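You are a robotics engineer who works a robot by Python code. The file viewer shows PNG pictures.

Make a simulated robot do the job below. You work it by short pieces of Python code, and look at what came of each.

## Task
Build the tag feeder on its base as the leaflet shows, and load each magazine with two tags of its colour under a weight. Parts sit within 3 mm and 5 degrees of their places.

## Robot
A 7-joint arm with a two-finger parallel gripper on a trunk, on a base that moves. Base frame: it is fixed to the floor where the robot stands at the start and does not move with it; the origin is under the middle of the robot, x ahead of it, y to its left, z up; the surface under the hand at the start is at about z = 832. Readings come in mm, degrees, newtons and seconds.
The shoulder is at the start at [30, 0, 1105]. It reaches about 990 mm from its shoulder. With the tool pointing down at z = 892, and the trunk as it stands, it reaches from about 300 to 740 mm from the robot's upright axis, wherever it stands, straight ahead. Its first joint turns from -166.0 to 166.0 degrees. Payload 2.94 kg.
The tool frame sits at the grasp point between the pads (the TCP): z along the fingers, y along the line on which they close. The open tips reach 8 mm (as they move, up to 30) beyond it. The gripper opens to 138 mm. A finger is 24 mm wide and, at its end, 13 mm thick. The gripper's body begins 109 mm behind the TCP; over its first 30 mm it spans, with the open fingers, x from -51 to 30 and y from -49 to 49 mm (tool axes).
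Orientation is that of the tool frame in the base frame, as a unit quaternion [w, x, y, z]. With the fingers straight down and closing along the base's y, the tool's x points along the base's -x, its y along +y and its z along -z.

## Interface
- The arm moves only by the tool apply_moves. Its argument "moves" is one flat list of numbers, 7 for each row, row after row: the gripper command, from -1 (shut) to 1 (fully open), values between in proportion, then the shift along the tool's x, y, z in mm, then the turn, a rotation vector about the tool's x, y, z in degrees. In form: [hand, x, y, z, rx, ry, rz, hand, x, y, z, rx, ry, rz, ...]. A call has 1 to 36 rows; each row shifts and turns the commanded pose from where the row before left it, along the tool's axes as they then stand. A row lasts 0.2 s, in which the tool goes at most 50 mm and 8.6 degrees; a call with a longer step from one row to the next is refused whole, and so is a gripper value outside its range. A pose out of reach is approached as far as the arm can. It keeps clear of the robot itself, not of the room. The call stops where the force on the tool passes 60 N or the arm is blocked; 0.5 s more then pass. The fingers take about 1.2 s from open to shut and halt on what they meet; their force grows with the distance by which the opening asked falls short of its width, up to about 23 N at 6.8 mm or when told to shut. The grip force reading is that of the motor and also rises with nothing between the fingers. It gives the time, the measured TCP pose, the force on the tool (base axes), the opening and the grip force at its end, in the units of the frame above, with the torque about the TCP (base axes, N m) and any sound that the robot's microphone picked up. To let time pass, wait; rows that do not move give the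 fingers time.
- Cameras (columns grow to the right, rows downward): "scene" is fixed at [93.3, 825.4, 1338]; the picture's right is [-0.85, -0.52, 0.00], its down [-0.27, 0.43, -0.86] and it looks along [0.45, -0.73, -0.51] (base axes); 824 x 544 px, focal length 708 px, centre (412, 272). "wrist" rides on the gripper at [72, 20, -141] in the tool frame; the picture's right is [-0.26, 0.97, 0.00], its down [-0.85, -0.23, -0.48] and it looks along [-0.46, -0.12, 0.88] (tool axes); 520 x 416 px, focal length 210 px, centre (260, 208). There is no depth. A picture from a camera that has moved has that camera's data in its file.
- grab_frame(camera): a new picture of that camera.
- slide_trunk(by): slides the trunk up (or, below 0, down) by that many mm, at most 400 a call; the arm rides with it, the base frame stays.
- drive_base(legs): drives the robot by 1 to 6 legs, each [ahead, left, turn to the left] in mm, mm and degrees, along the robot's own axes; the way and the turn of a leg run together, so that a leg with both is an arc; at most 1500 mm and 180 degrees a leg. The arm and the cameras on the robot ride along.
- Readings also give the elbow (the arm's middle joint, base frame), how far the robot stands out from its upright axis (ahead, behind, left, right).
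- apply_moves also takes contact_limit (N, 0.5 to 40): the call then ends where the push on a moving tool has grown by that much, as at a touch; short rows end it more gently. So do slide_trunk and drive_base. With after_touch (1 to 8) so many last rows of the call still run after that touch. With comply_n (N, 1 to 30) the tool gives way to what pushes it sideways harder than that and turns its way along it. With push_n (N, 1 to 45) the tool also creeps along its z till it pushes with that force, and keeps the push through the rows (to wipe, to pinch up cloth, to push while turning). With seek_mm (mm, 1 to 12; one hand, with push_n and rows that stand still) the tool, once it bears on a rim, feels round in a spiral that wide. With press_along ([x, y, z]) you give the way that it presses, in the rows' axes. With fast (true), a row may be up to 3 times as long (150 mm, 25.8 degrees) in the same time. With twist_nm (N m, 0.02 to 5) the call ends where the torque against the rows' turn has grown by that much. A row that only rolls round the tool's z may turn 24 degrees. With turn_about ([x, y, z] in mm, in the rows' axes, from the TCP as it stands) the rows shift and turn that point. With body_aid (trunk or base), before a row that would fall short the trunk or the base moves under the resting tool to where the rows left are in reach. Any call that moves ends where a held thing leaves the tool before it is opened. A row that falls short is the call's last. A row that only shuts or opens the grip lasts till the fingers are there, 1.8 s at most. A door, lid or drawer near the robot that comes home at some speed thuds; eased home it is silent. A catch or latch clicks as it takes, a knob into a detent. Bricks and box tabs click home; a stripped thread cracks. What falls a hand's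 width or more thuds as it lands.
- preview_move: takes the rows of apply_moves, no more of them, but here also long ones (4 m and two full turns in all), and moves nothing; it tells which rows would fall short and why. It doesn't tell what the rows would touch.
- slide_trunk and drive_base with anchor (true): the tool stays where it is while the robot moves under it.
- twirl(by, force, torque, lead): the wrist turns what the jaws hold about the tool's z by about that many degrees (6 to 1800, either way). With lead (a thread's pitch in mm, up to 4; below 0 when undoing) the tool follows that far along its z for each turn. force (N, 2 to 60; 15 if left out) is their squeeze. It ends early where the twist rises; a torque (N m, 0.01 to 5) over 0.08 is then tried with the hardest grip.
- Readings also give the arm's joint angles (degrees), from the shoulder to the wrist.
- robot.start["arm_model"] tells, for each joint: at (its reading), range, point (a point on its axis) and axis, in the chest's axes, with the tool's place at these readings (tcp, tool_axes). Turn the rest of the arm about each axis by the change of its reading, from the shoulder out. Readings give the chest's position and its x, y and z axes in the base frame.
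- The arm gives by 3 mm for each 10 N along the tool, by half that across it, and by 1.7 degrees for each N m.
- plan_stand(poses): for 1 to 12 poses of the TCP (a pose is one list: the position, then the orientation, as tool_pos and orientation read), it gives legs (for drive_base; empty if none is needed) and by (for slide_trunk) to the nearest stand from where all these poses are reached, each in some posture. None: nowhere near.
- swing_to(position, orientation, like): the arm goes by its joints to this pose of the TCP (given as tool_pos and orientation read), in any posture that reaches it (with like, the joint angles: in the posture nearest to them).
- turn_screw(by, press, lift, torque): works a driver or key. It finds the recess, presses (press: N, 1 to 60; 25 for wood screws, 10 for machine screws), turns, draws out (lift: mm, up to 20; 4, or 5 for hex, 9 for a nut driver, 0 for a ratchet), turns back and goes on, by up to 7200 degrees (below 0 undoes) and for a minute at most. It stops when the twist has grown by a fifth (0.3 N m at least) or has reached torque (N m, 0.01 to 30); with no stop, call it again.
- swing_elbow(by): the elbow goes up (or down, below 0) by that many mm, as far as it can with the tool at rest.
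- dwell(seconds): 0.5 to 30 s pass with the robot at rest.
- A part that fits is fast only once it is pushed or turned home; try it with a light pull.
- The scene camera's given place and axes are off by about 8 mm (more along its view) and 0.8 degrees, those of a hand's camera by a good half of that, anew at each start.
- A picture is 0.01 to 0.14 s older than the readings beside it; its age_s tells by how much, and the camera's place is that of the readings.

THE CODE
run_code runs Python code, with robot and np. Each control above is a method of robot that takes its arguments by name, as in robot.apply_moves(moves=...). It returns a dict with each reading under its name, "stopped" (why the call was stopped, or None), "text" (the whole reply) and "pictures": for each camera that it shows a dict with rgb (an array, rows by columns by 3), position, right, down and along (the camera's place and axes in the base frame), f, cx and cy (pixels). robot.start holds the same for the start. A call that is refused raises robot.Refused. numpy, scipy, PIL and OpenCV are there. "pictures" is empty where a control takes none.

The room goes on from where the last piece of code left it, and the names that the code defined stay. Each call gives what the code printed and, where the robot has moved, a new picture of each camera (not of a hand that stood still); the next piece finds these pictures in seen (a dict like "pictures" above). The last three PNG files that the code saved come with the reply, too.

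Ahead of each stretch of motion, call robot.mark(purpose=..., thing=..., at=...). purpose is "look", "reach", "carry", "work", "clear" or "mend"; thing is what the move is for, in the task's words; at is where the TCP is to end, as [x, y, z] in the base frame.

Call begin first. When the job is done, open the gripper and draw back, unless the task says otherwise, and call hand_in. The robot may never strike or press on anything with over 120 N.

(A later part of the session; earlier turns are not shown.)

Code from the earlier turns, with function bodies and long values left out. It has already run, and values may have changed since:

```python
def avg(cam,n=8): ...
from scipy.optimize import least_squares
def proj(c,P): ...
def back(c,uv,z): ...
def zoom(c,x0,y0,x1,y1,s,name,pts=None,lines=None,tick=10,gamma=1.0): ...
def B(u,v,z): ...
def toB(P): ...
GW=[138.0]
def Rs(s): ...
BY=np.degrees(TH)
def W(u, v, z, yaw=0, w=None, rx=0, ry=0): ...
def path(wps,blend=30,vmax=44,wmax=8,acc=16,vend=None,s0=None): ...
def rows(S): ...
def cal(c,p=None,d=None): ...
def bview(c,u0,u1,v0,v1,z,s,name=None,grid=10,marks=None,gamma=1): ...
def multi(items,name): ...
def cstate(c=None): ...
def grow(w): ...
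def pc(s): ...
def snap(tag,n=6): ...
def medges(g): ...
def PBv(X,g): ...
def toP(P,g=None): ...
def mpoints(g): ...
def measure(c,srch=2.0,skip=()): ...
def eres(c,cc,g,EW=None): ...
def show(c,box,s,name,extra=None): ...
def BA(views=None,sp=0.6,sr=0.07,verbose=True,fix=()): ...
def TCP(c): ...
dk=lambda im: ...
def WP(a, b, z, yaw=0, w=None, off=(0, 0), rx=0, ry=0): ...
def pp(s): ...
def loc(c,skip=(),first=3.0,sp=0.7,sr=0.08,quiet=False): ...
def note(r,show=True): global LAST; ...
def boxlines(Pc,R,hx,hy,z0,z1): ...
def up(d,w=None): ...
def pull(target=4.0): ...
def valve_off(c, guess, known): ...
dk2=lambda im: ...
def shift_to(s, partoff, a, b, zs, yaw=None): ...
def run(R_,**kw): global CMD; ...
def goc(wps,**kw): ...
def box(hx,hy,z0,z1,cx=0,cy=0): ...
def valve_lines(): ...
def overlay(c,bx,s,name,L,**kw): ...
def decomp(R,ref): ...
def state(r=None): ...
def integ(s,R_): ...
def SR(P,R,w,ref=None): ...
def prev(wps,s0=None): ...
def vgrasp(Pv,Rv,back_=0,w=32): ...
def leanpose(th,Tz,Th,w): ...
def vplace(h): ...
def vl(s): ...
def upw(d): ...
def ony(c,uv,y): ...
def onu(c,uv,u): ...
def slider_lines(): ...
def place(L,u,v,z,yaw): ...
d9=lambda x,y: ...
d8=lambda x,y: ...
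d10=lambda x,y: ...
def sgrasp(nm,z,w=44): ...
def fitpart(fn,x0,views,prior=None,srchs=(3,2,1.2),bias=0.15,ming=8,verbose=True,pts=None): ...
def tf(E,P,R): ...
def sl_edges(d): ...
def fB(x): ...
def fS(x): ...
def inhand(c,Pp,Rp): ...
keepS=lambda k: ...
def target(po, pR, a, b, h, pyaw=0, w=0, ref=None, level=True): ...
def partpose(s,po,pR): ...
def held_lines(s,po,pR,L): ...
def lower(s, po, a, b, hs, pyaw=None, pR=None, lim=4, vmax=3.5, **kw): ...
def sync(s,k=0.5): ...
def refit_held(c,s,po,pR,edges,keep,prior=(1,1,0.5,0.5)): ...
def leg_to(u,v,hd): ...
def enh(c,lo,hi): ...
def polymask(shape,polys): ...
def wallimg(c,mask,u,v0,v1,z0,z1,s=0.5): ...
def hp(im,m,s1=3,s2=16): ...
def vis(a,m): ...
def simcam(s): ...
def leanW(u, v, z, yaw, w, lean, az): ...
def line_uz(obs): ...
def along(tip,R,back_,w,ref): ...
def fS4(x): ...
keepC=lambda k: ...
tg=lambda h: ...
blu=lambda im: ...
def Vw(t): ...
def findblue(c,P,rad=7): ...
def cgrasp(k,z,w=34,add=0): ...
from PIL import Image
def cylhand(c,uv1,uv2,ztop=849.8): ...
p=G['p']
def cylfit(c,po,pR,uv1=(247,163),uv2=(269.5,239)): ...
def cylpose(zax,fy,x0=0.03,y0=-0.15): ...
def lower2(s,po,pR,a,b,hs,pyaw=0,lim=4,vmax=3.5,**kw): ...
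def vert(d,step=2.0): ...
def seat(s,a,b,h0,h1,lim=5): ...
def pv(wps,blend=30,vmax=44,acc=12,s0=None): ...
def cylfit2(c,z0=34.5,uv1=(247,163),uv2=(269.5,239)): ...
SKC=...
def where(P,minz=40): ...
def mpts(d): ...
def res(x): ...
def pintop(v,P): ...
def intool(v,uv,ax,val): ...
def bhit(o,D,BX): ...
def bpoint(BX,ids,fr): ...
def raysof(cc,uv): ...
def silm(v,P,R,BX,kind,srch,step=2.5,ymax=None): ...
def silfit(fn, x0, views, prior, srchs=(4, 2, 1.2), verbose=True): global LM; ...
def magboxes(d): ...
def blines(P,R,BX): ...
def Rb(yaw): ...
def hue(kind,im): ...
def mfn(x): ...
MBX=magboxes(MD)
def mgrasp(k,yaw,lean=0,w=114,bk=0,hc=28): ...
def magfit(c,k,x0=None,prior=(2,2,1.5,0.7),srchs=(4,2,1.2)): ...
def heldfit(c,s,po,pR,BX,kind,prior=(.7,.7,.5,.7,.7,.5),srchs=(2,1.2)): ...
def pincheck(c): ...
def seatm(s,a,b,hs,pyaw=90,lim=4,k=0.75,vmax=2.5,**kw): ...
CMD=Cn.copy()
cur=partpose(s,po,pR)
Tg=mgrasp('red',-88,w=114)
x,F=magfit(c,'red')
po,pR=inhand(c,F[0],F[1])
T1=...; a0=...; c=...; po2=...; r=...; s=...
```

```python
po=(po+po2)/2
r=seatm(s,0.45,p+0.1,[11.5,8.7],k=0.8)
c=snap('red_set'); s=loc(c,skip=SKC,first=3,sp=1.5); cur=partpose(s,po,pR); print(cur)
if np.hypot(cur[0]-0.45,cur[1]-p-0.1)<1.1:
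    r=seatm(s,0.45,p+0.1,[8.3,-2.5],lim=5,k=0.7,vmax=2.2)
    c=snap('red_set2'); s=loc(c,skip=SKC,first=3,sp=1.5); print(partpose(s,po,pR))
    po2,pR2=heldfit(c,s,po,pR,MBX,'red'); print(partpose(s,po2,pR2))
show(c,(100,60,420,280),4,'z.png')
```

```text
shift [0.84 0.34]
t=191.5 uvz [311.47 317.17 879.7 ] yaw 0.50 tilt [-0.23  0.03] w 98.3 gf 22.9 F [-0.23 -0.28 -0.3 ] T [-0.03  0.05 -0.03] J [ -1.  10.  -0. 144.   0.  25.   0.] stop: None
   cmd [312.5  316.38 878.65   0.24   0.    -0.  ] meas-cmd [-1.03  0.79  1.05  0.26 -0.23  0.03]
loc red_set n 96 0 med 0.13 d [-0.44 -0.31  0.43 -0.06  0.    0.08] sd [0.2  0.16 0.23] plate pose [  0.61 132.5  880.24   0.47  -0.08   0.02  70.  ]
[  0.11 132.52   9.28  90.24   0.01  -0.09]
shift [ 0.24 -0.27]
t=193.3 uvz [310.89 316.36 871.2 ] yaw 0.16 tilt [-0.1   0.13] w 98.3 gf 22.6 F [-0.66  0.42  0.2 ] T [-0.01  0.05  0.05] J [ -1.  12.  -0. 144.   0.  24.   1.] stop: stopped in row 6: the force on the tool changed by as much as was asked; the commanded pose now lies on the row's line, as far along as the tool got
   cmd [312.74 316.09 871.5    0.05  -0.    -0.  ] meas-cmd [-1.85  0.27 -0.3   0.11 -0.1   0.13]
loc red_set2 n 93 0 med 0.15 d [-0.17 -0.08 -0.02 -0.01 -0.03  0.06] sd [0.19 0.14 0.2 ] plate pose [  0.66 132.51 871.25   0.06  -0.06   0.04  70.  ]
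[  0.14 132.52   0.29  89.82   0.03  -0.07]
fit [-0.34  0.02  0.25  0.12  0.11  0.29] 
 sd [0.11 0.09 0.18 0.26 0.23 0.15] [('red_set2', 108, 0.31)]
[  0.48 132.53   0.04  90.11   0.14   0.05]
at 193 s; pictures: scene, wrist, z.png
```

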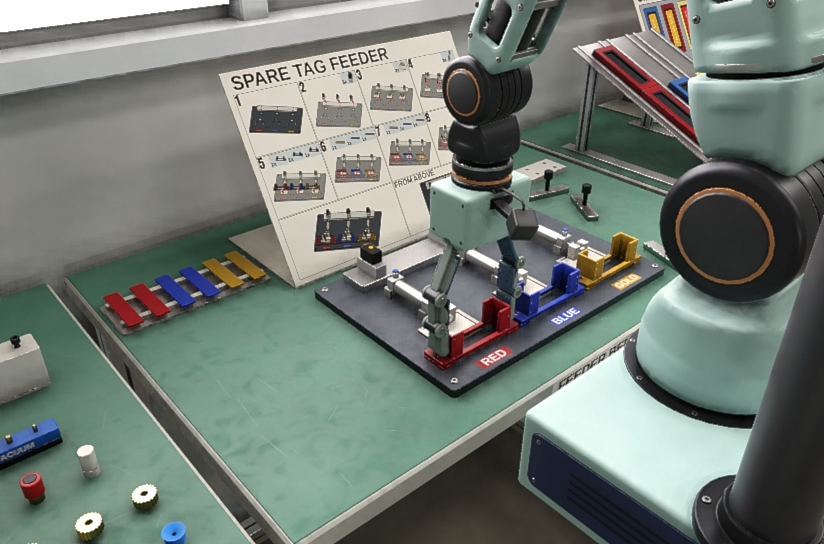

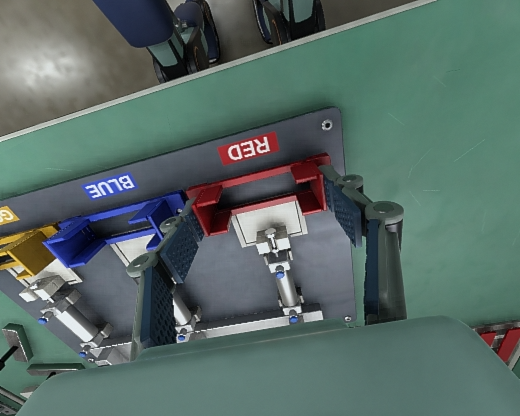

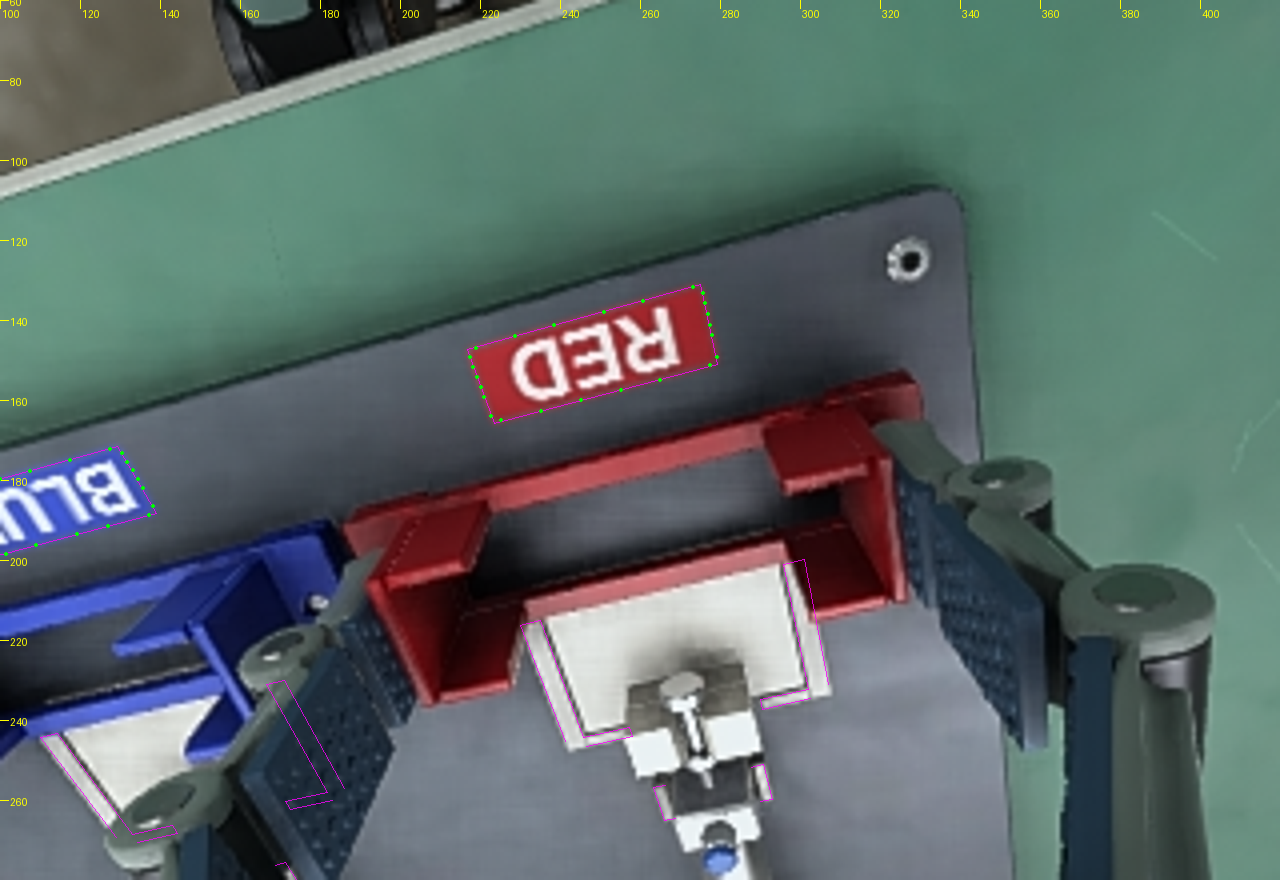

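```python
print(where(B(658,520,833)))
ims=[bview(Vw(t),590,730,400,640,833,3) for t in['sliderB_grip','after_drive','sill','sliderC_grip']]
O=Image.new('RGB',(1440,840)); [O.paste(I,(720*(i%2),420*(i//2))) for i,I in enumerate(ims)]; O.save('z1.png')
sc=avg('scene'); zoom(sc,90,235,290,345,6,'z2.png',tick=20)
ims=[Image.fromarray(Vw(t)['rgb']) for t in['sliderB_grip','after_drive','sill','sliderC_grip']]
O=Image.new('RGB',(1040,832)); [O.paste(I,(520*(i%2),416*(i//2))) for i,I in enumerate(ims)]; O.save('z3.png')
```

```text
[('start', array([343., 276.]), 621), ('valve3_hover2', array([204., 255.]), 426), ('valve3_set', array([203., 256.]), 421), ('valve3_set2', array([203., 256.]), 421), ('valve3_push', array([204., 257.]), 420), ('valve3_pull', array([204., 259.]), 419), ('sliderB_grip', array([437.,  34.]), 195), ('after_drive', array([416., 224.]), 364), ('sill', array([261., 144.]), 303), ('sliderC_grip', array([171.,  75.]), 154), ('cyl2_open', array([ 33., 315.]), 393), ('cyl2_grip', array([ 33., 315.]), 393), ('cyl1_hover', array([444., 303.]), 410), ('cyl1_set', array([450., 306.]), 407), ('cyl1_pull', array([452., 310.]), 404), ('cyl1_lift', array([448., 306.]), 407), ('cyl1_press', array([454., 312.]), 403), ('cyl1_pull2', array([454., 312.]), 403)]
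at 193 s; pictures: z1.png, z2.png, z3.png
```

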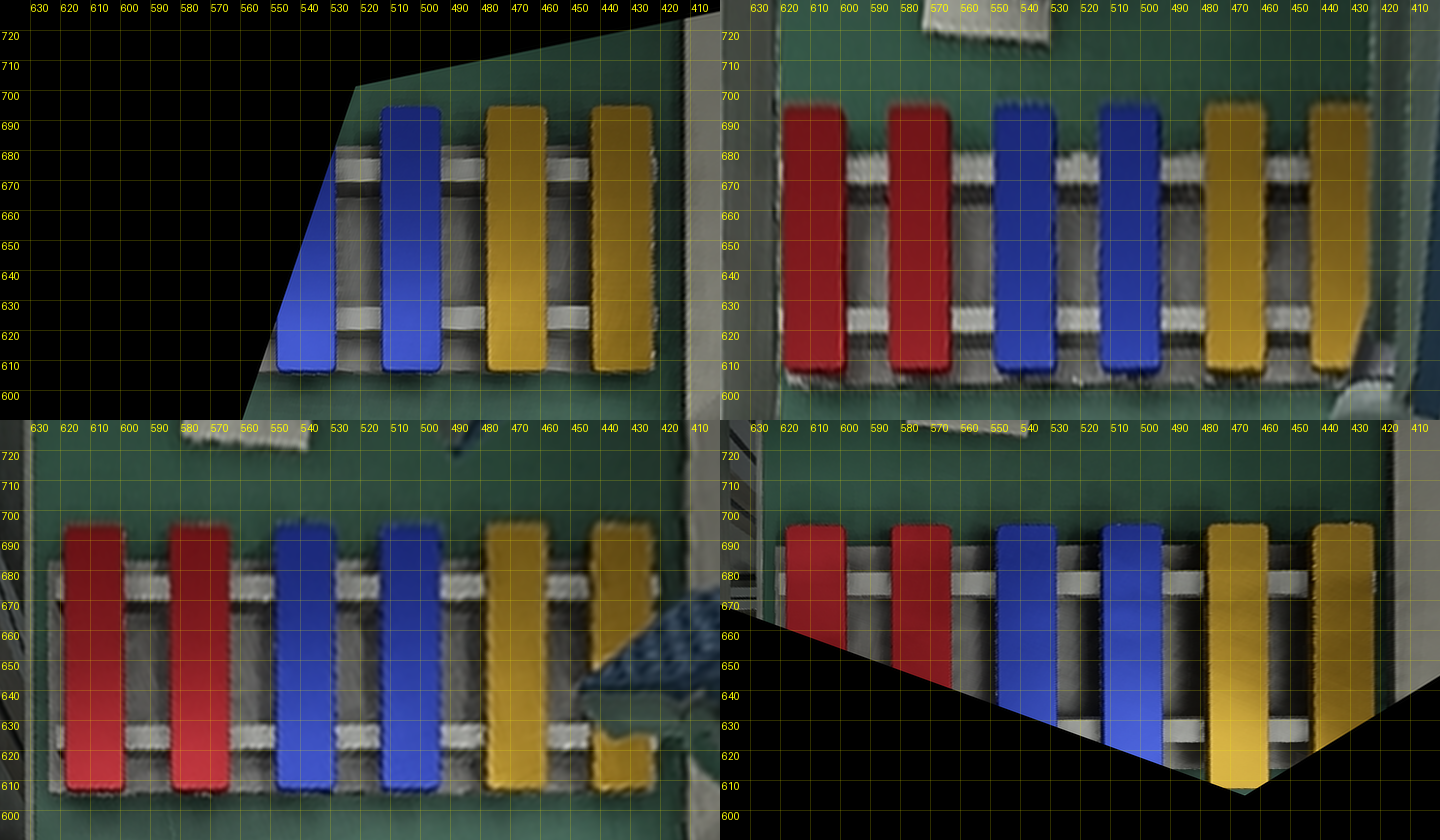

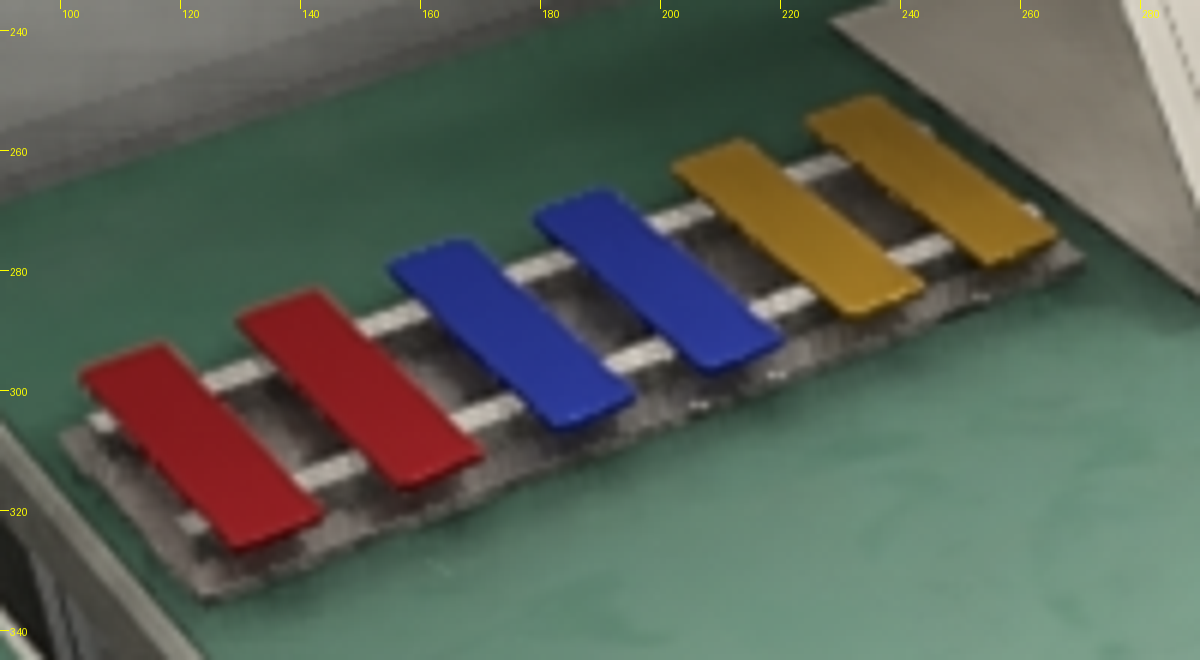

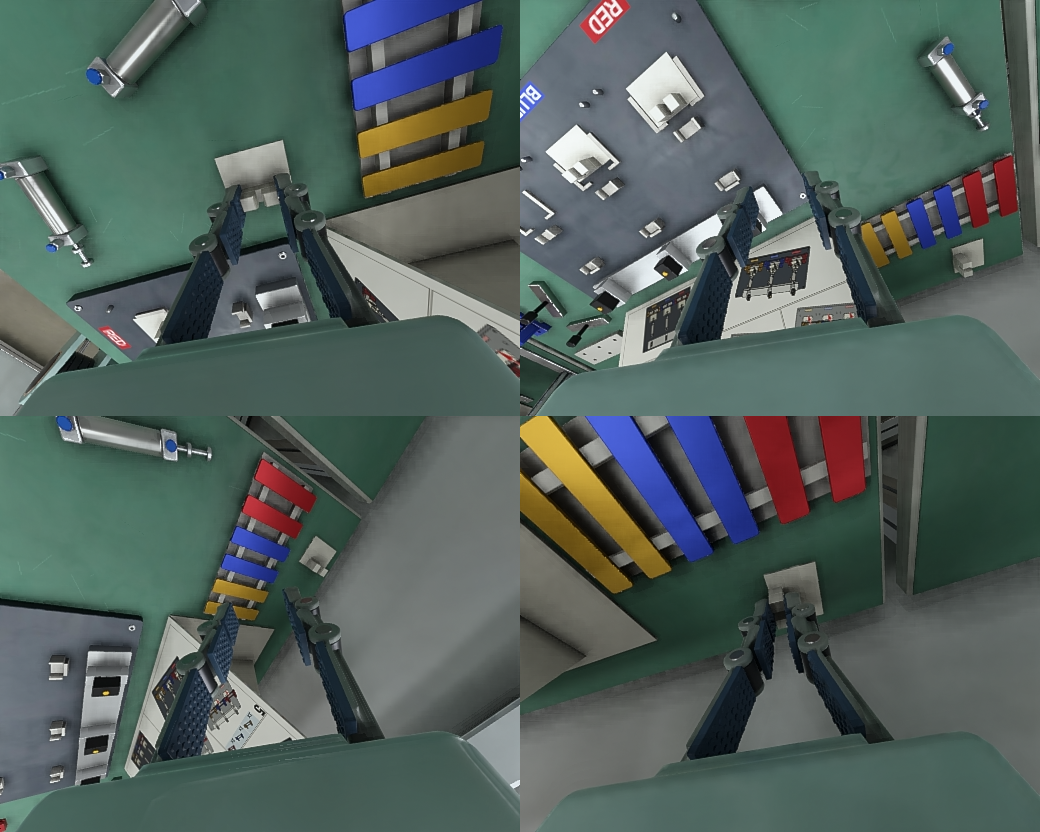

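```python
TV=['sliderB_grip','after_drive','sill','sliderC_grip','cyl3_grip']
KIND=['red','red','blue','blue','gold','gold']
def tagbox(L=44.25,Wd=10.,t=3.): return np.array([[[-L,-Wd,0],[L,Wd,t]]],float)
def tfn(x):
    out=[]
    for j in range(len(TV)):
        d=x[22+3*j:25+3*j]
        for i in range(6): out.append((B(x[4+3*i]+d[0],x[5+3*i]+d[1],x[3]-x[2]+d[2]),Rb(x[6+3*i]),tagbox(*x[:3]),KIND[i]))
    return out
x0=[44.25,10,3,833]+sum([[651,611-35.2*i,0] for i in range(6)],[])+[0]*15
x=silfit(tfn,x0,[(Vw(t),6*j+i) for j,t in enumerate(TV) for i in range(6)],[1,1,1,2]+[3,3,2]*6+[0.6]*15,srchs=(3,1.5,1),verbose=False)
print(x[:4]); print(x[4:22].reshape(6,3)); print(x[22:].reshape(-1,3)); xt=x
multi([(Vw('sliderB_grip'),305,190,405,310,5),(Vw('sill'),150,185,290,325,4)],'z1.png')
multi([(sc,200,55,320,300,4),(Vw('cyl1_hover'),320,255,400,330,6)],'z2.png')
```

```text
[ 43.39   9.81   1.55 833.6 ]
[[650.46 608.2    0.09]
 [650.61 573.08   0.17]
 [650.74 538.12   0.23]
 [650.87 503.06   0.27]
 [650.96 467.98   0.16]
 [650.95 432.71   0.42]]
[[-0.38 -0.16  0.11]
 [ 0.32  0.38 -0.02]
 [-0.09  0.12  0.96]
 [ 0.76 -0.46 -0.04]
 [-0.48 -0.5  -1.  ]]
at 193 s; pictures: z1.png, z2.png
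```

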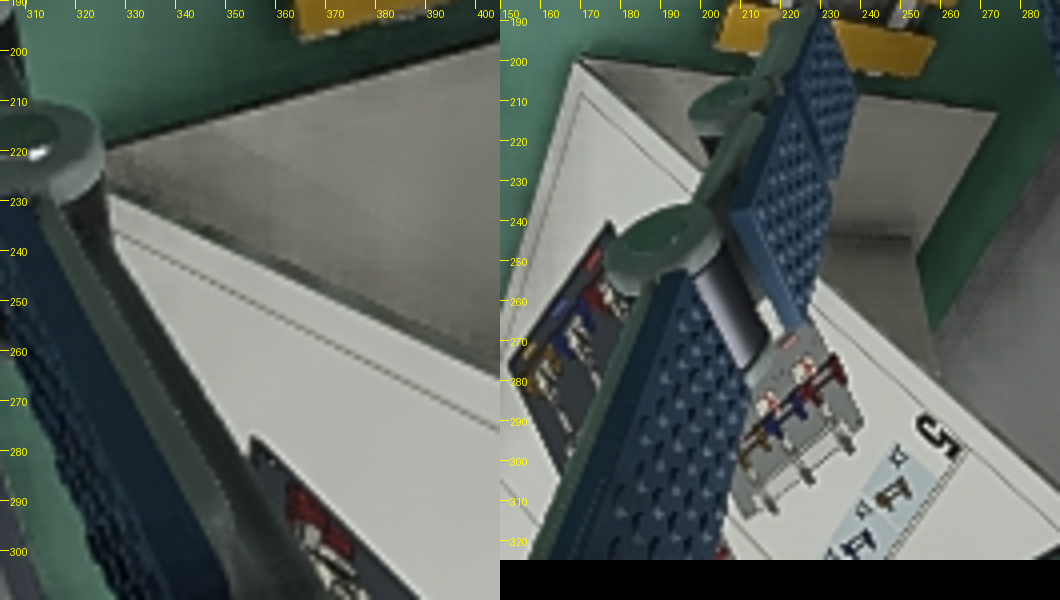

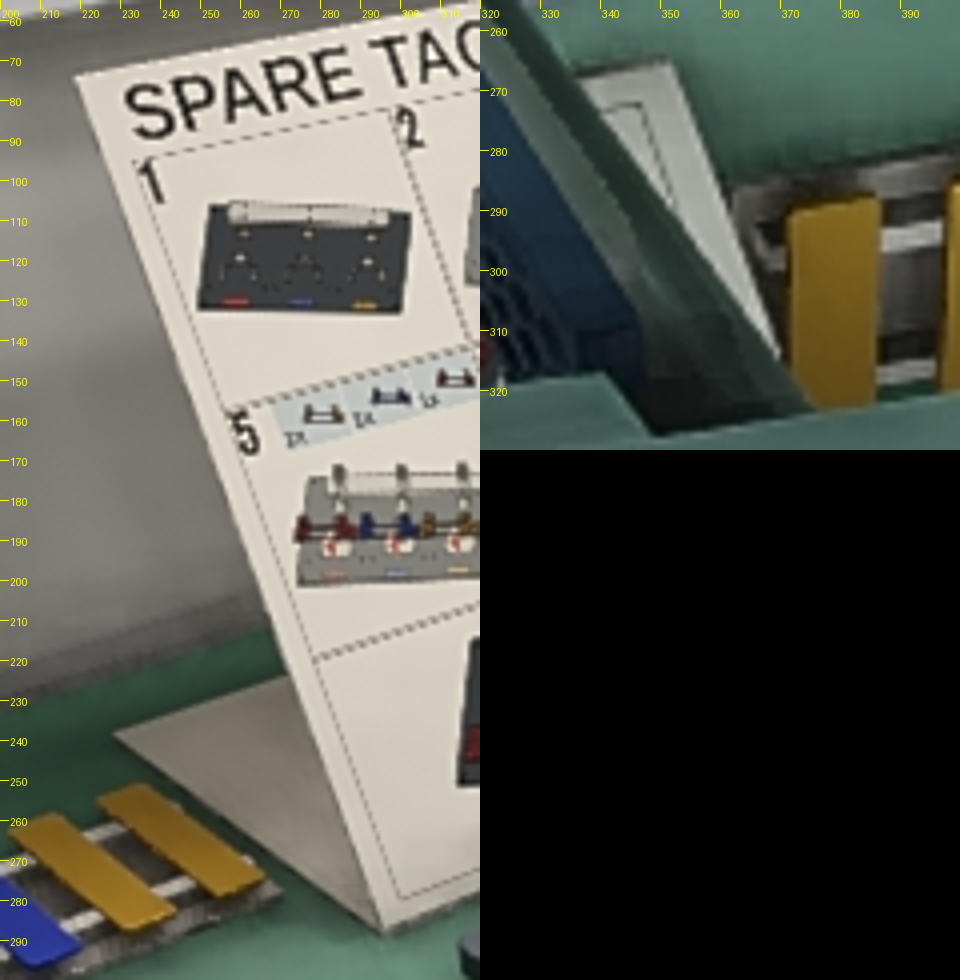

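```python
TG=xt[4:22].reshape(6,3).copy()
scc=cal(sc)
def dline(cc,A,Bp,uv):
    a,b=proj(cc,np.array([A,Bp])); t=(b-a)/np.linalg.norm(b-a); return (np.array(uv)-a)@np.array([-t[1],t[0]])
def res(x):
    A=B(*x[:3]); T_=B(*x[3:6]); Fq=B(x[6],x[7],822); M=A+(T_-A)*0.4
    o=list(proj(cal(Vw('sill')),A)-(169.5,199))+list(proj(cal(Vw('cyl1_hover')),A)-(351.5,265))+list(proj(scc,A)-(296.5,288))+list(proj(scc,T_)-(218.3,73.8))
    o+=[dline(cal(Vw('sill')),A,M,(290,304)),dline(cal(Vw('sliderB_grip')),A,M,(327,228)),dline(cal(Vw('sliderB_grip')),A,M,(405,265)),dline(cal(Vw('cyl1_hover')),A,M,(370,312))]
    o+=list(proj(cal(Vw('sill')),Fq)-(274,213))+list(proj(scc,Fq)-(228.3,238.3))
    return np.array(o)
rr=least_squares(res,[565,408,823,708,408,1088,740,408]); print(rr.x,rr.fun)
print(toB(back(cal(Vw('sliderB_grip')),np.array([330,219.]),820)),toB(back(cal(Vw('sliderB_grip')),np.array([400,199.]),820)))
print(robot.start['arm_model'])
```

```text
[ 564.1   403.62  824.09  721.24  401.7  1082.79  756.76  403.27] [-1.15  0.7   0.59 -0.21 -0.84 -0.06 -0.83  0.3  -1.47 -0.12  0.98 -0.99  0.05  0.4  -0.14  0.36]
[577.2  402.09 820.  ] [641.56 403.16 820.  ]
{'at': [-34.91, 5.23, -9.53, 105.92, 0.94, 68.93, 25.09], 'range': [[-164.0, 164.0], [-84.0, 118.0], [-147.0, 147.0], [2.0, 147.0], [-164.0, 164.0], [-115.0, 115.0], [-172.0, 172.0]], 'point': [[30.0, 0.0, -140.0], [30.0, 0.0, 0.0], [38.1, 5.6, 107.6], [87.7, 33.4, 355.4], [193.2, 83.4, 347.1], [394.4, 177.6, 261.5], [394.4, 177.6, 191.5]], 'axis': [[0.0, 0.0, -1.0], [-0.5723, 0.82, 0.0], [0.0747, 0.0522, 0.9958], [-0.4293, 0.903, -0.0151], [0.8451, 0.3957, -0.3596], [-0.424, 0.9057, 0.0002], [-0.0002, 0.0001, -1.0]], 'slides': [False, False, False, False, False, False, False], 'tcp': [394.3, 177.6, -10.5], 'tool_axes': [[-1.0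, 0.0, 0.0002], [0.0, 1.0, 0.0001], [-0.0002, 0.0001, -1.0]]}
at 193 s; pictures: none, as the robot has not moved
```

```python
def handboxes(w):
    th=np.arcsin(min(1,(w/2)/100-0.063)); tip=30-100*(0.998-np.cos(th)); h=w/2; BX=[]
    for sg in(-1,1):
        def add(x,y0,y1,z0,z1): BX.append([[-x,min(sg*y0,sg*y1),z0],[x,max(sg*y0,sg*y1),z1]])
        add(12,h,h+13.5,tip-30,tip); add(14,h,h+21.5,tip-90,tip-30)
        z0=tip-90
        for i in range(5):
            f=i/5; add(16,0,(h+21.5)*(1-f)+49*f+2,z0+(-109-z0)*(i+1)/5,z0+(-109-z0)*f)
    BX+=[[[-32,-54,-185],[32,54,-109]],[[-55,-20,-175],[-30,20,-125]],[[50,0,-175],[100,45,-120]],[[-42,-42,-235],[42,42,-185]]]
    return np.array(BX,float)
s=cstate(c)
overlay(sc,(400,70,580,380),4,'z.png',blines(s[:3],Rs(s),handboxes(98.3)),tick=20)
```

```text
at 193 s; pictures: z.png
```

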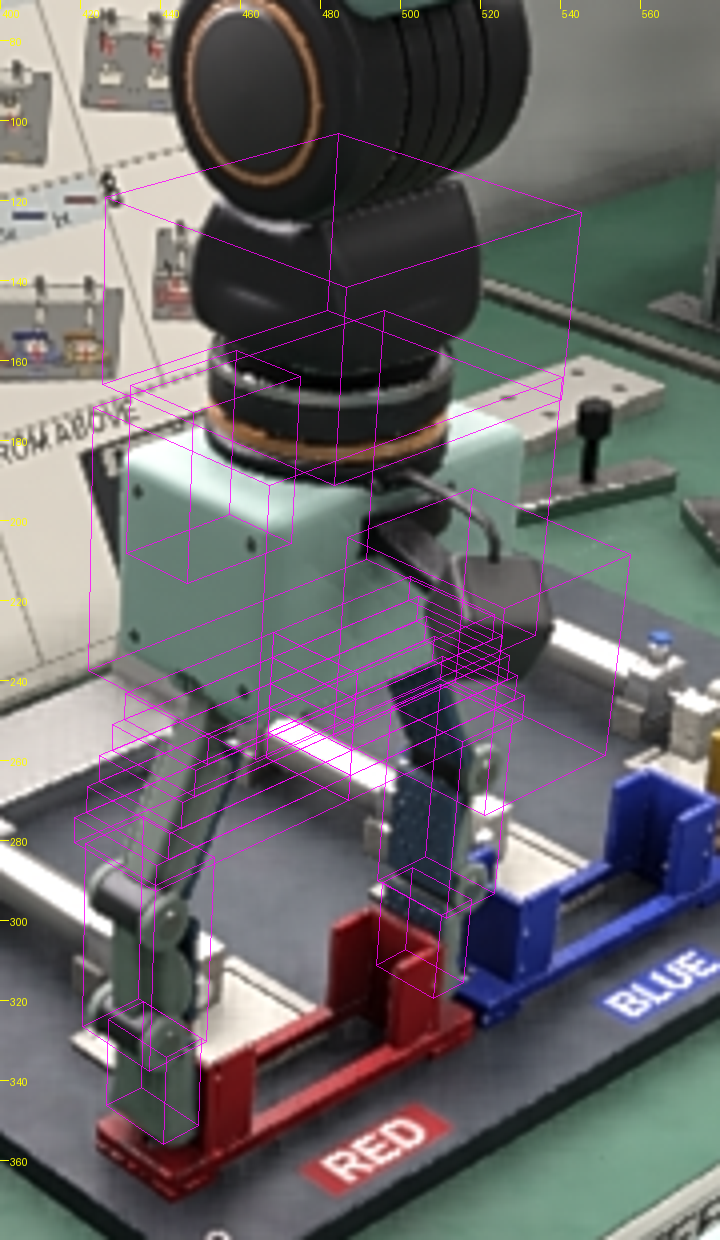

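```python
def leafclear(S):
    A=np.array([564.,824.]); Tt=np.array([721.,1083.]); Ld=np.linalg.norm(Tt-A); e=(Tt-A)/Ld; n=np.array([e[1],-e[0]]); best=(1e9,None)
    g=np.linspace(0,1,9); FR=np.array([(a,b,c_) for a in g[::2] for b in g[::2] for c_ in g])
    for a,b in zip(S[:-1],S[1:]):
        for f in(0.25,0.5,0.75,1):
            q=a+(b-a)*f; BX=handboxes(max(q[6],20)); BX[-4]=[[-30,-50,-185],[30,50,-109]]; BX[-1]=[[-36,-36,-235],[36,36,-185]]
            X=(BX[:,None,0]+(BX[:,None,1]-BX[:,None,0])*FR[None]).reshape(-1,3); P=Rb(0).inv().apply(q[:3]+Rs(q).apply(X))
            d=P[:,[0,2]]-A; t=d@e; m=d@n
            D=np.sqrt(np.maximum(0,np.maximum(-t,t-Ld))**2+np.maximum(0,np.maximum(-m,m-5))**2+np.maximum(0,np.maximum(P[:,1]-403.5,-21-P[:,1]))**2)
            if D.min()<best[0]: best=(round(float(D.min()),1),pc(q)[:3],X[D.argmin()])
    return best
def pvl(wps,blend=30,vmax=44,acc=12,s0=None):
    S=path(wps,blend,vmax,acc=acc,s0=CMD.copy() if s0 is None else s0); R_=rows(S); t=robot.preview_move(moves=[float(x) for x in R_[:36].ravel()])['text']; cl=leafclear(S)
    print(len(R_),t[:200],'leaflet',cl); return 'every row' in t and cl[0]>4 and len(R_)<=36
TBX=tagbox(43.5,9.9,2.5); ZTG=833.6
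def tagfit(c,idx,prior=(2,2,1.5,1)):
    # common shift of the given tags: du,dv,dz,yaw of the first
    def fn(x): return [(B(TG[i,0]+x[0],TG[i,1]+x[1],ZTG-2.5+x[2]),Rb(TG[i,2]+x[3]),TBX,KIND[i]) for i in idx]
    x=silfit(fn,[0,0,0,0],[(c,j) for j in range(len(idx))],prior,(3.5,1.5,1)); return x,fn(x)
Th=W(TG[0,0],TG[0,1],870,0.1,22.5); T1=Th.copy(); T1[2]=915
a0=CMD.copy(); a0[2]=935; a0[6]=112; m=W(500,490,930,0,40)
if pvl([a0,m,T1,Th],[28,60,20],s0=np.r_[CMD[:6],112]):
    robot.mark(purpose='clear',thing='red magazine',at=[float(x) for x in CMD[:3]+[0,0,60]])
    r=run([grow(112)])
    robot.mark(purpose='reach',thing='red tag',at=[float(x) for x in B(TG[0,0],TG[0,1],859)])
    r=goc([a0,m,T1,Th],blend=[28,60,20],vmax=44,acc=12)
    c=snap('t0_above'); s=cstate(c); x,F=tagfit(c,range(6)); po,pR=inhand(c,*F[0][:2]); print(po,pR.as_euler('xyz',degrees=True))
    overlay(c,(130,100,330,270),6,'z.png',sum([blines(*f[:3]) for f in F],[])+blines(s[:3],Rs(s),handboxes(r['width'])[[0,7]]))
```

```text
17 every row is in reach leaflet (95.0, array([517.43, 502.86, 927.84]), array([-12.  , -33.27,  29.29]))
t=193.8 uvz [310.98 316.39 871.2 ] yaw 0.16 tilt [-0.1   0.13] w 111.9 gf 0.1 F [ 0.63 -0.33 -0.7 ] T [-0.01  0.02  0.  ] J [ -1.  12.  -0. 144.   0.  24.   1.] stop: None
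    mean force [-0.17, -0.02, 0.02]
   cmd [312.74 316.09 871.5    0.05  -0.    -0.  ] meas-cmd [-1.76  0.3  -0.3   0.11 -0.1   0.13]
t=197.8 uvz [647.97 610.82 868.2 ] yaw 0.16 tilt [-0.11  0.02] w 22.6 gf 0.1 F [-0.18  0.26 -0.1 ] T [-0.02  0.02  0.01] J [-24.  66.   5.  42.  -4.  72.  27.] stop: None
   cmd [650.46 608.2  870.     0.1    0.     0.  ] meas-cmd [-2.49  2.63 -1.8   0.06 -0.11  0.02]
fit [-0.23 -0.38  0.12 -0.06] 
 sd [0.06 0.06 0.1  0.08] [('t0_above', 42, 0.17), ('t0_above', 19, 0.1), ('t0_above', 32, 0.19), ('t0_above', 39, 0.16), ('t0_above', 25, 0.26), ('t0_above', 26, 0.23)]
[-1.1  -2.76 38.02] [ 179.93    0.01 -179.88]
at 198 s; pictures: scene, wrist, z.png
```

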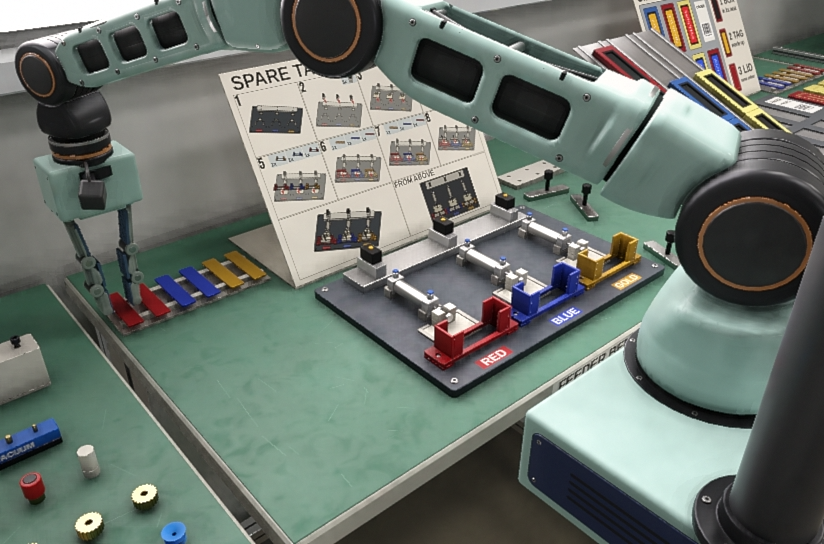

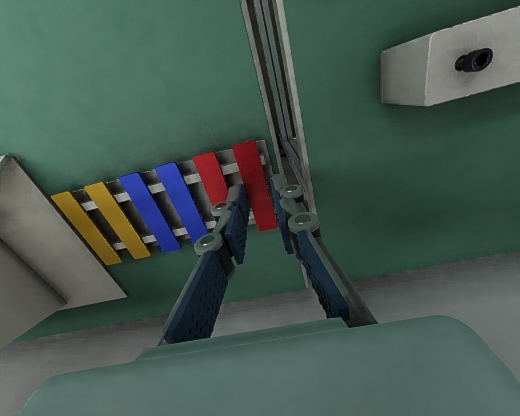

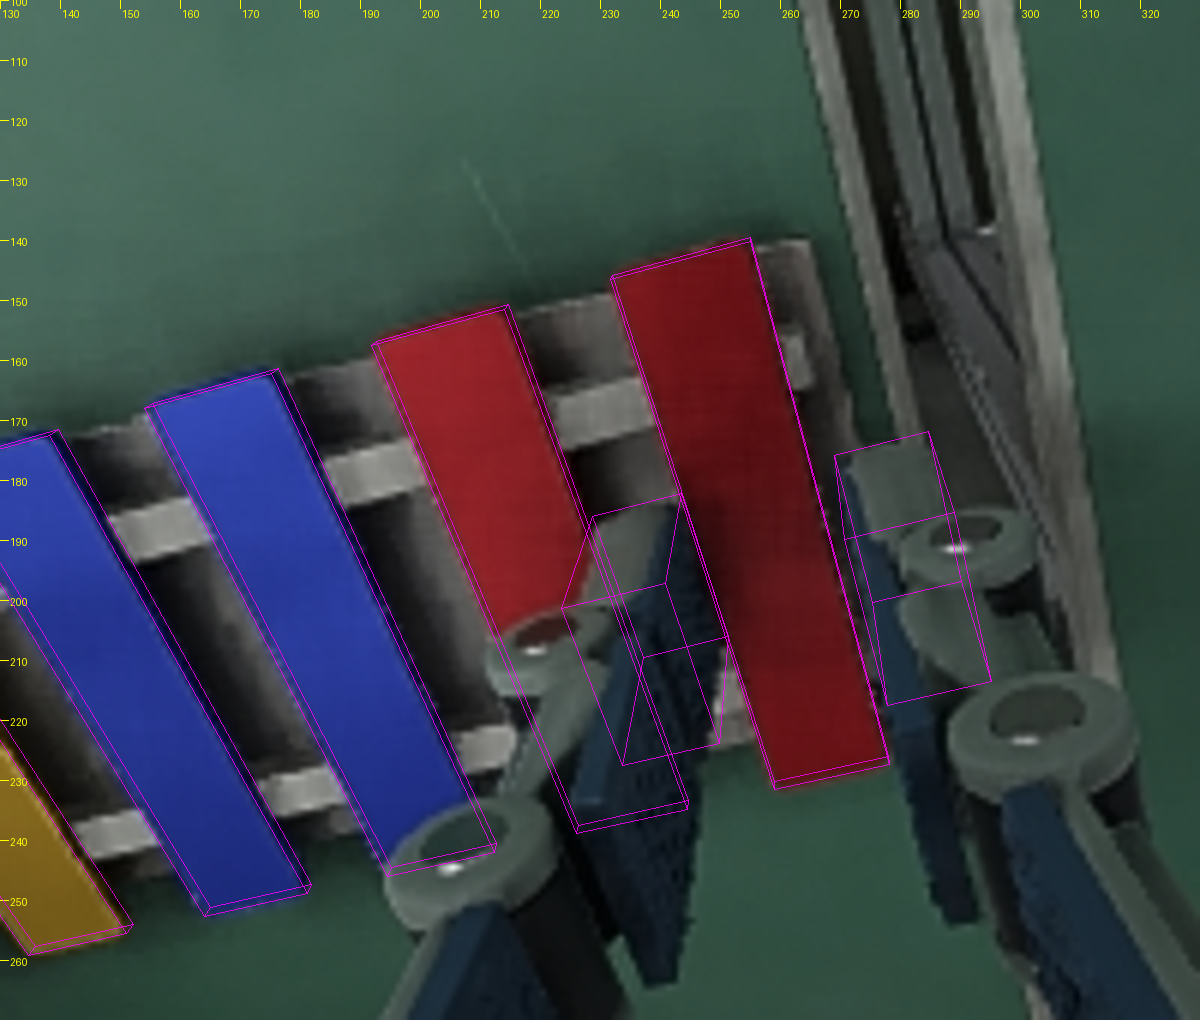

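```python
def tmove(dx,dy,dz,w=None,n=None,**kw):
    n=n or max(2,int(np.ceil(np.linalg.norm([dx,dy,dz])/2.5))); w=GW[0] if w is None else w
    return run([[w/69-1,dx/n,dy/n,dz/n,0,0,0]]*n,**kw)
r=tmove(-0.8,-2.3,3.2)
c=snap('t0_above2'); s=cstate(c); x,F=tagfit(c,range(6)); po,pR=inhand(c,*F[0][:2]); print(po,pR.as_euler('xyz',degrees=True))
if abs(po[1])<0.8:
    r=tmove(0,po[1]*0.5,po[2]-27,contact_limit=3)
    c=snap('t0_down'); s=cstate(c); x,F=tagfit(c,range(6)); po,pR=inhand(c,*F[0][:2]); print(po,pR.as_euler('xyz',degrees=True))
zoom(c,190,120,310,250,7,'z.png')
```

```text
t=198.6 uvz [649.   608.53 865.3 ] yaw 0.16 tilt [-0.1   0.13] w 22.6 gf 0.0 F [-1.04  0.31  1.  ] T [-0.01 -0.03  0.  ] J [-24.  66.   5.  43.  -4.  71.  27.] stop: None
   cmd [651.26 605.9  866.8    0.1    0.     0.  ] meas-cmd [-2.26  2.63 -1.5   0.06 -0.1   0.13]
fit [-1.06  0.67  0.07 -0.11] 
 sd [0.06 0.07 0.11 0.1 ] [('t0_above2', 46, 0.22), ('t0_above2', 20, 0.17), ('t0_above2', 32, 0.19), ('t0_above2', 40, 0.19), ('t0_above2', 28, 0.29), ('t0_above2', 26, 0.33)]
[-0.55  0.88 34.31] [ 179.89    0.03 -179.83]
at 199 s; pictures: scene, wrist, z.png
```

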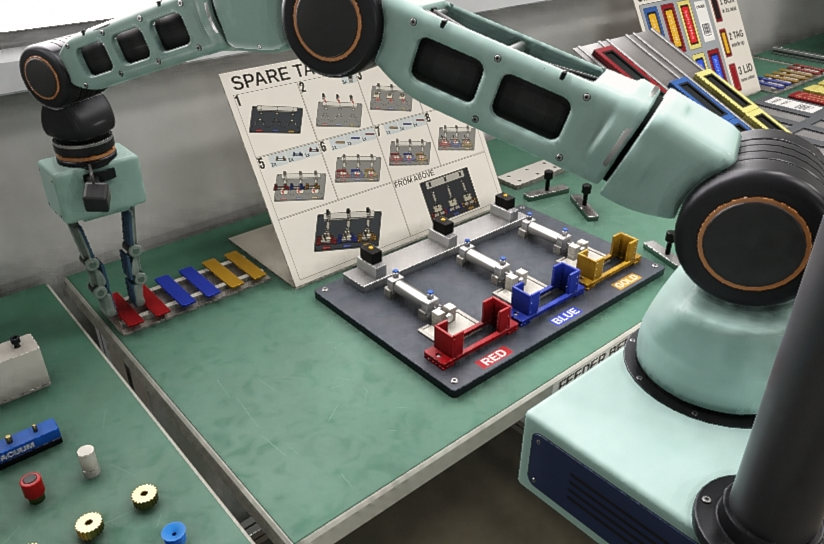

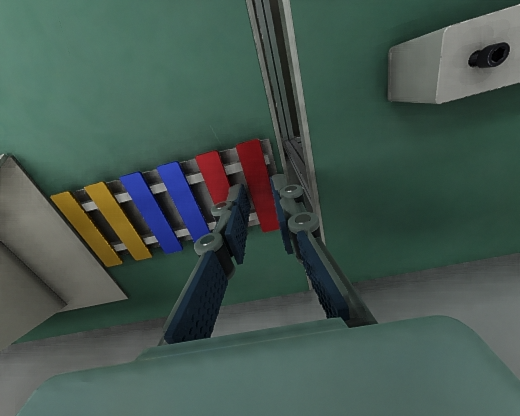

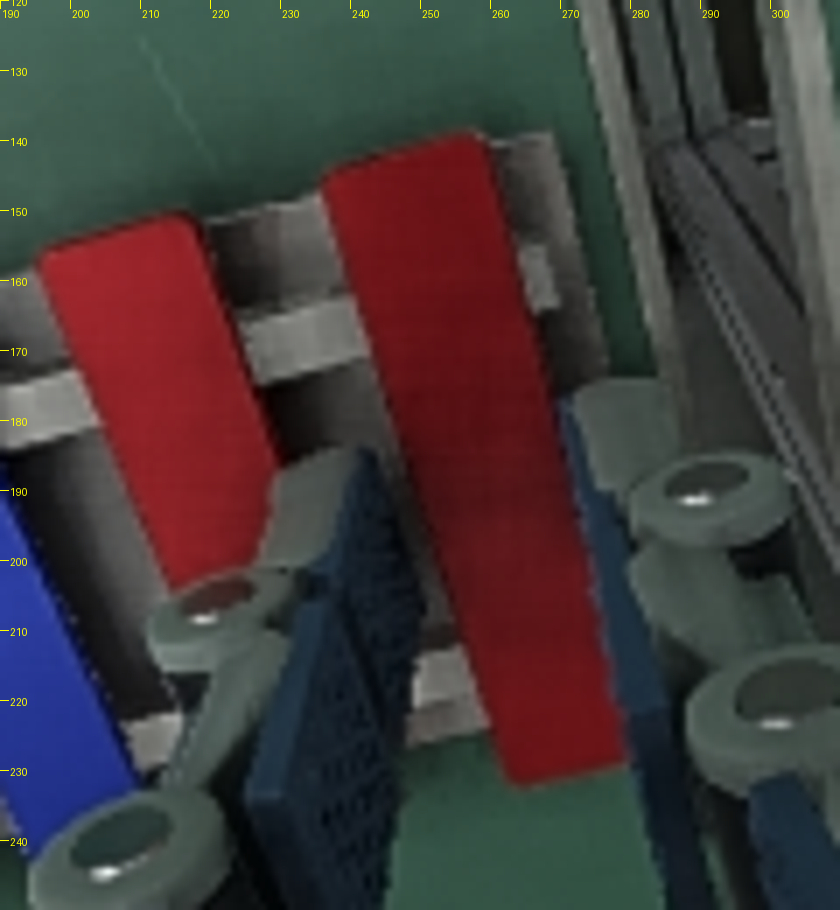

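```python
r=run([[22.5/69-1,0,0.7,0.8,0,0,0]]+[[22.5/69-1,0,0,2.15,0,0,0]]*3,contact_limit=3)
c=snap('t0_down'); s=cstate(c); x,F=tagfit(c,range(6)); po,pR=inhand(c,*F[0][:2]); print(po,pR.as_euler('xyz',degrees=True))
zoom(c,190,120,310,250,7,'z.png')
```

```text
t=199.8 uvz [650.77 608.55 859.1 ] yaw 0.16 tilt [-0.1   0.13] w 22.6 gf 0.1 F [ 0.88 -0.46 -0.6 ] T [-0.01  0.03 -0.01] J [-24.  67.   4.  42.  -4.  71.  27.] stop: None
   cmd [651.26 606.6  859.55   0.1    0.     0.  ] meas-cmd [-0.49  1.96 -0.45  0.06 -0.1   0.13]
fit [-0.2  -0.41  1.18 -0.13] 
 sd [0.06 0.07 0.09 0.08] [('t0_down', 46, 0.22), ('t0_down', 20, 0.2), ('t0_down', 31, 0.25), ('t0_down', 41, 0.3), ('t0_down', 26, 0.24), ('t0_down', 26, 0.28)]
[ 0.4  -0.36 27.71] [ 179.92    0.07 -179.79]
at 200 s; pictures: scene, wrist, z.png
```

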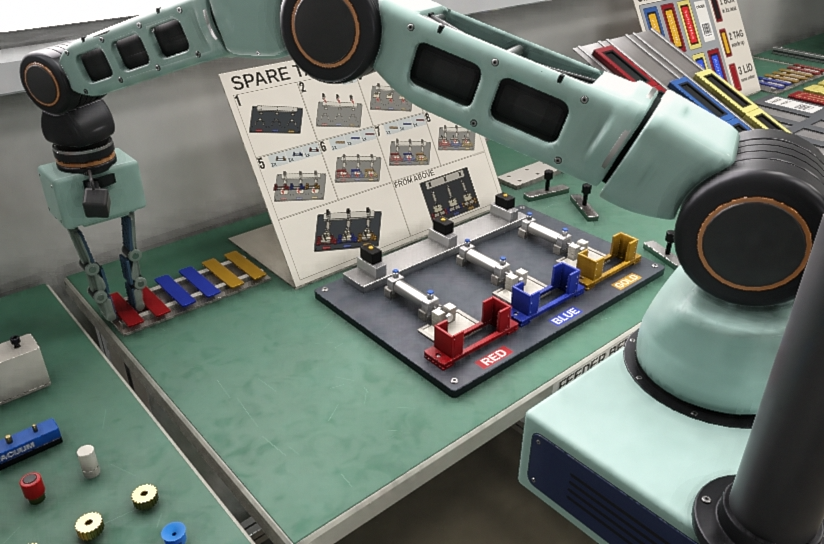

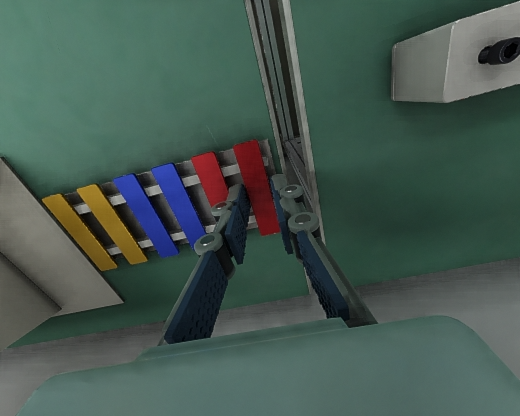

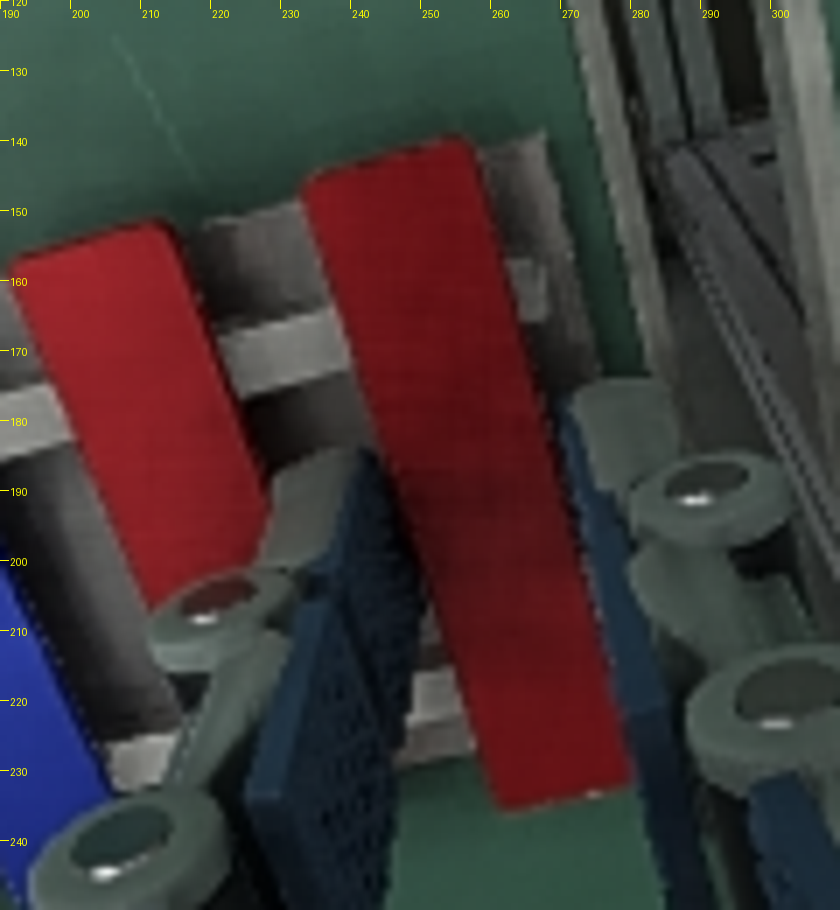

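```python
r=run([[22.5/69-1,0,0,1.3,0,0,0],grow(0)])
c=snap('t0_grip'); s=cstate(c)
def tagin(c,i,s=None):
    if s is None: s=cstate(c)
    x,F=tagfit(c,[j for j in LEFT if j!=i]) if len(LEFT)>1 else (np.zeros(4),None)
    fn=lambda y:[(B(TG[i,0]+y[0],TG[i,1]+y[1],ZTG-2.5+x[2]+y[3]),Rb(TG[i,2]+y[2]),TBX,KIND[i])]
    y=silfit(fn,[x[0],x[1],0,0],[(c,0)],[2,2,2,0.1 if len(LEFT)>1 else 0.7],(3,1.5,1)); f=fn(y)[0]; po,pR=inhand(c,*f[:2]); print('in hand',po,pR.as_euler('xyz',degrees=True)); return po,pR
LEFT=[0,1,2,3,4,5]
po,pR=tagin(c,0)
zoom(c,190,120,310,250,7,'z.png')
```

```text
t=200.4 uvz [651.02 608.11 857.4 ] yaw 0.16 tilt [-0.11  0.02] w 20.2 gf 22.9 F [ 1.64 -0.22  0.5 ] T [0.02 0.03 0.01] J [-24.  67.   4.  42.  -4.  70.  27.] stop: None
   cmd [651.26 606.6  858.25   0.1    0.     0.  ] meas-cmd [-0.25  1.51 -0.85  0.06 -0.11  0.02]
fit [-0.31 -0.3   0.41 -0.1 ] 
 sd [0.06 0.1  0.13 0.1 ] [('t0_grip', 22, 0.16), ('t0_grip', 36, 0.17), ('t0_grip', 40, 0.22), ('t0_grip', 26, 0.18), ('t0_grip', 30, 0.25)]
fit [-0.57 -0.03  0.41  0.04] 
 sd [0.09 0.08 0.15 0.1 ] [('t0_grip', 36, 0.13)]
in hand [ 0.61 -0.11 25.88] [179.93   0.03 179.68]
at 200 s; pictures: scene, wrist, z.png
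```

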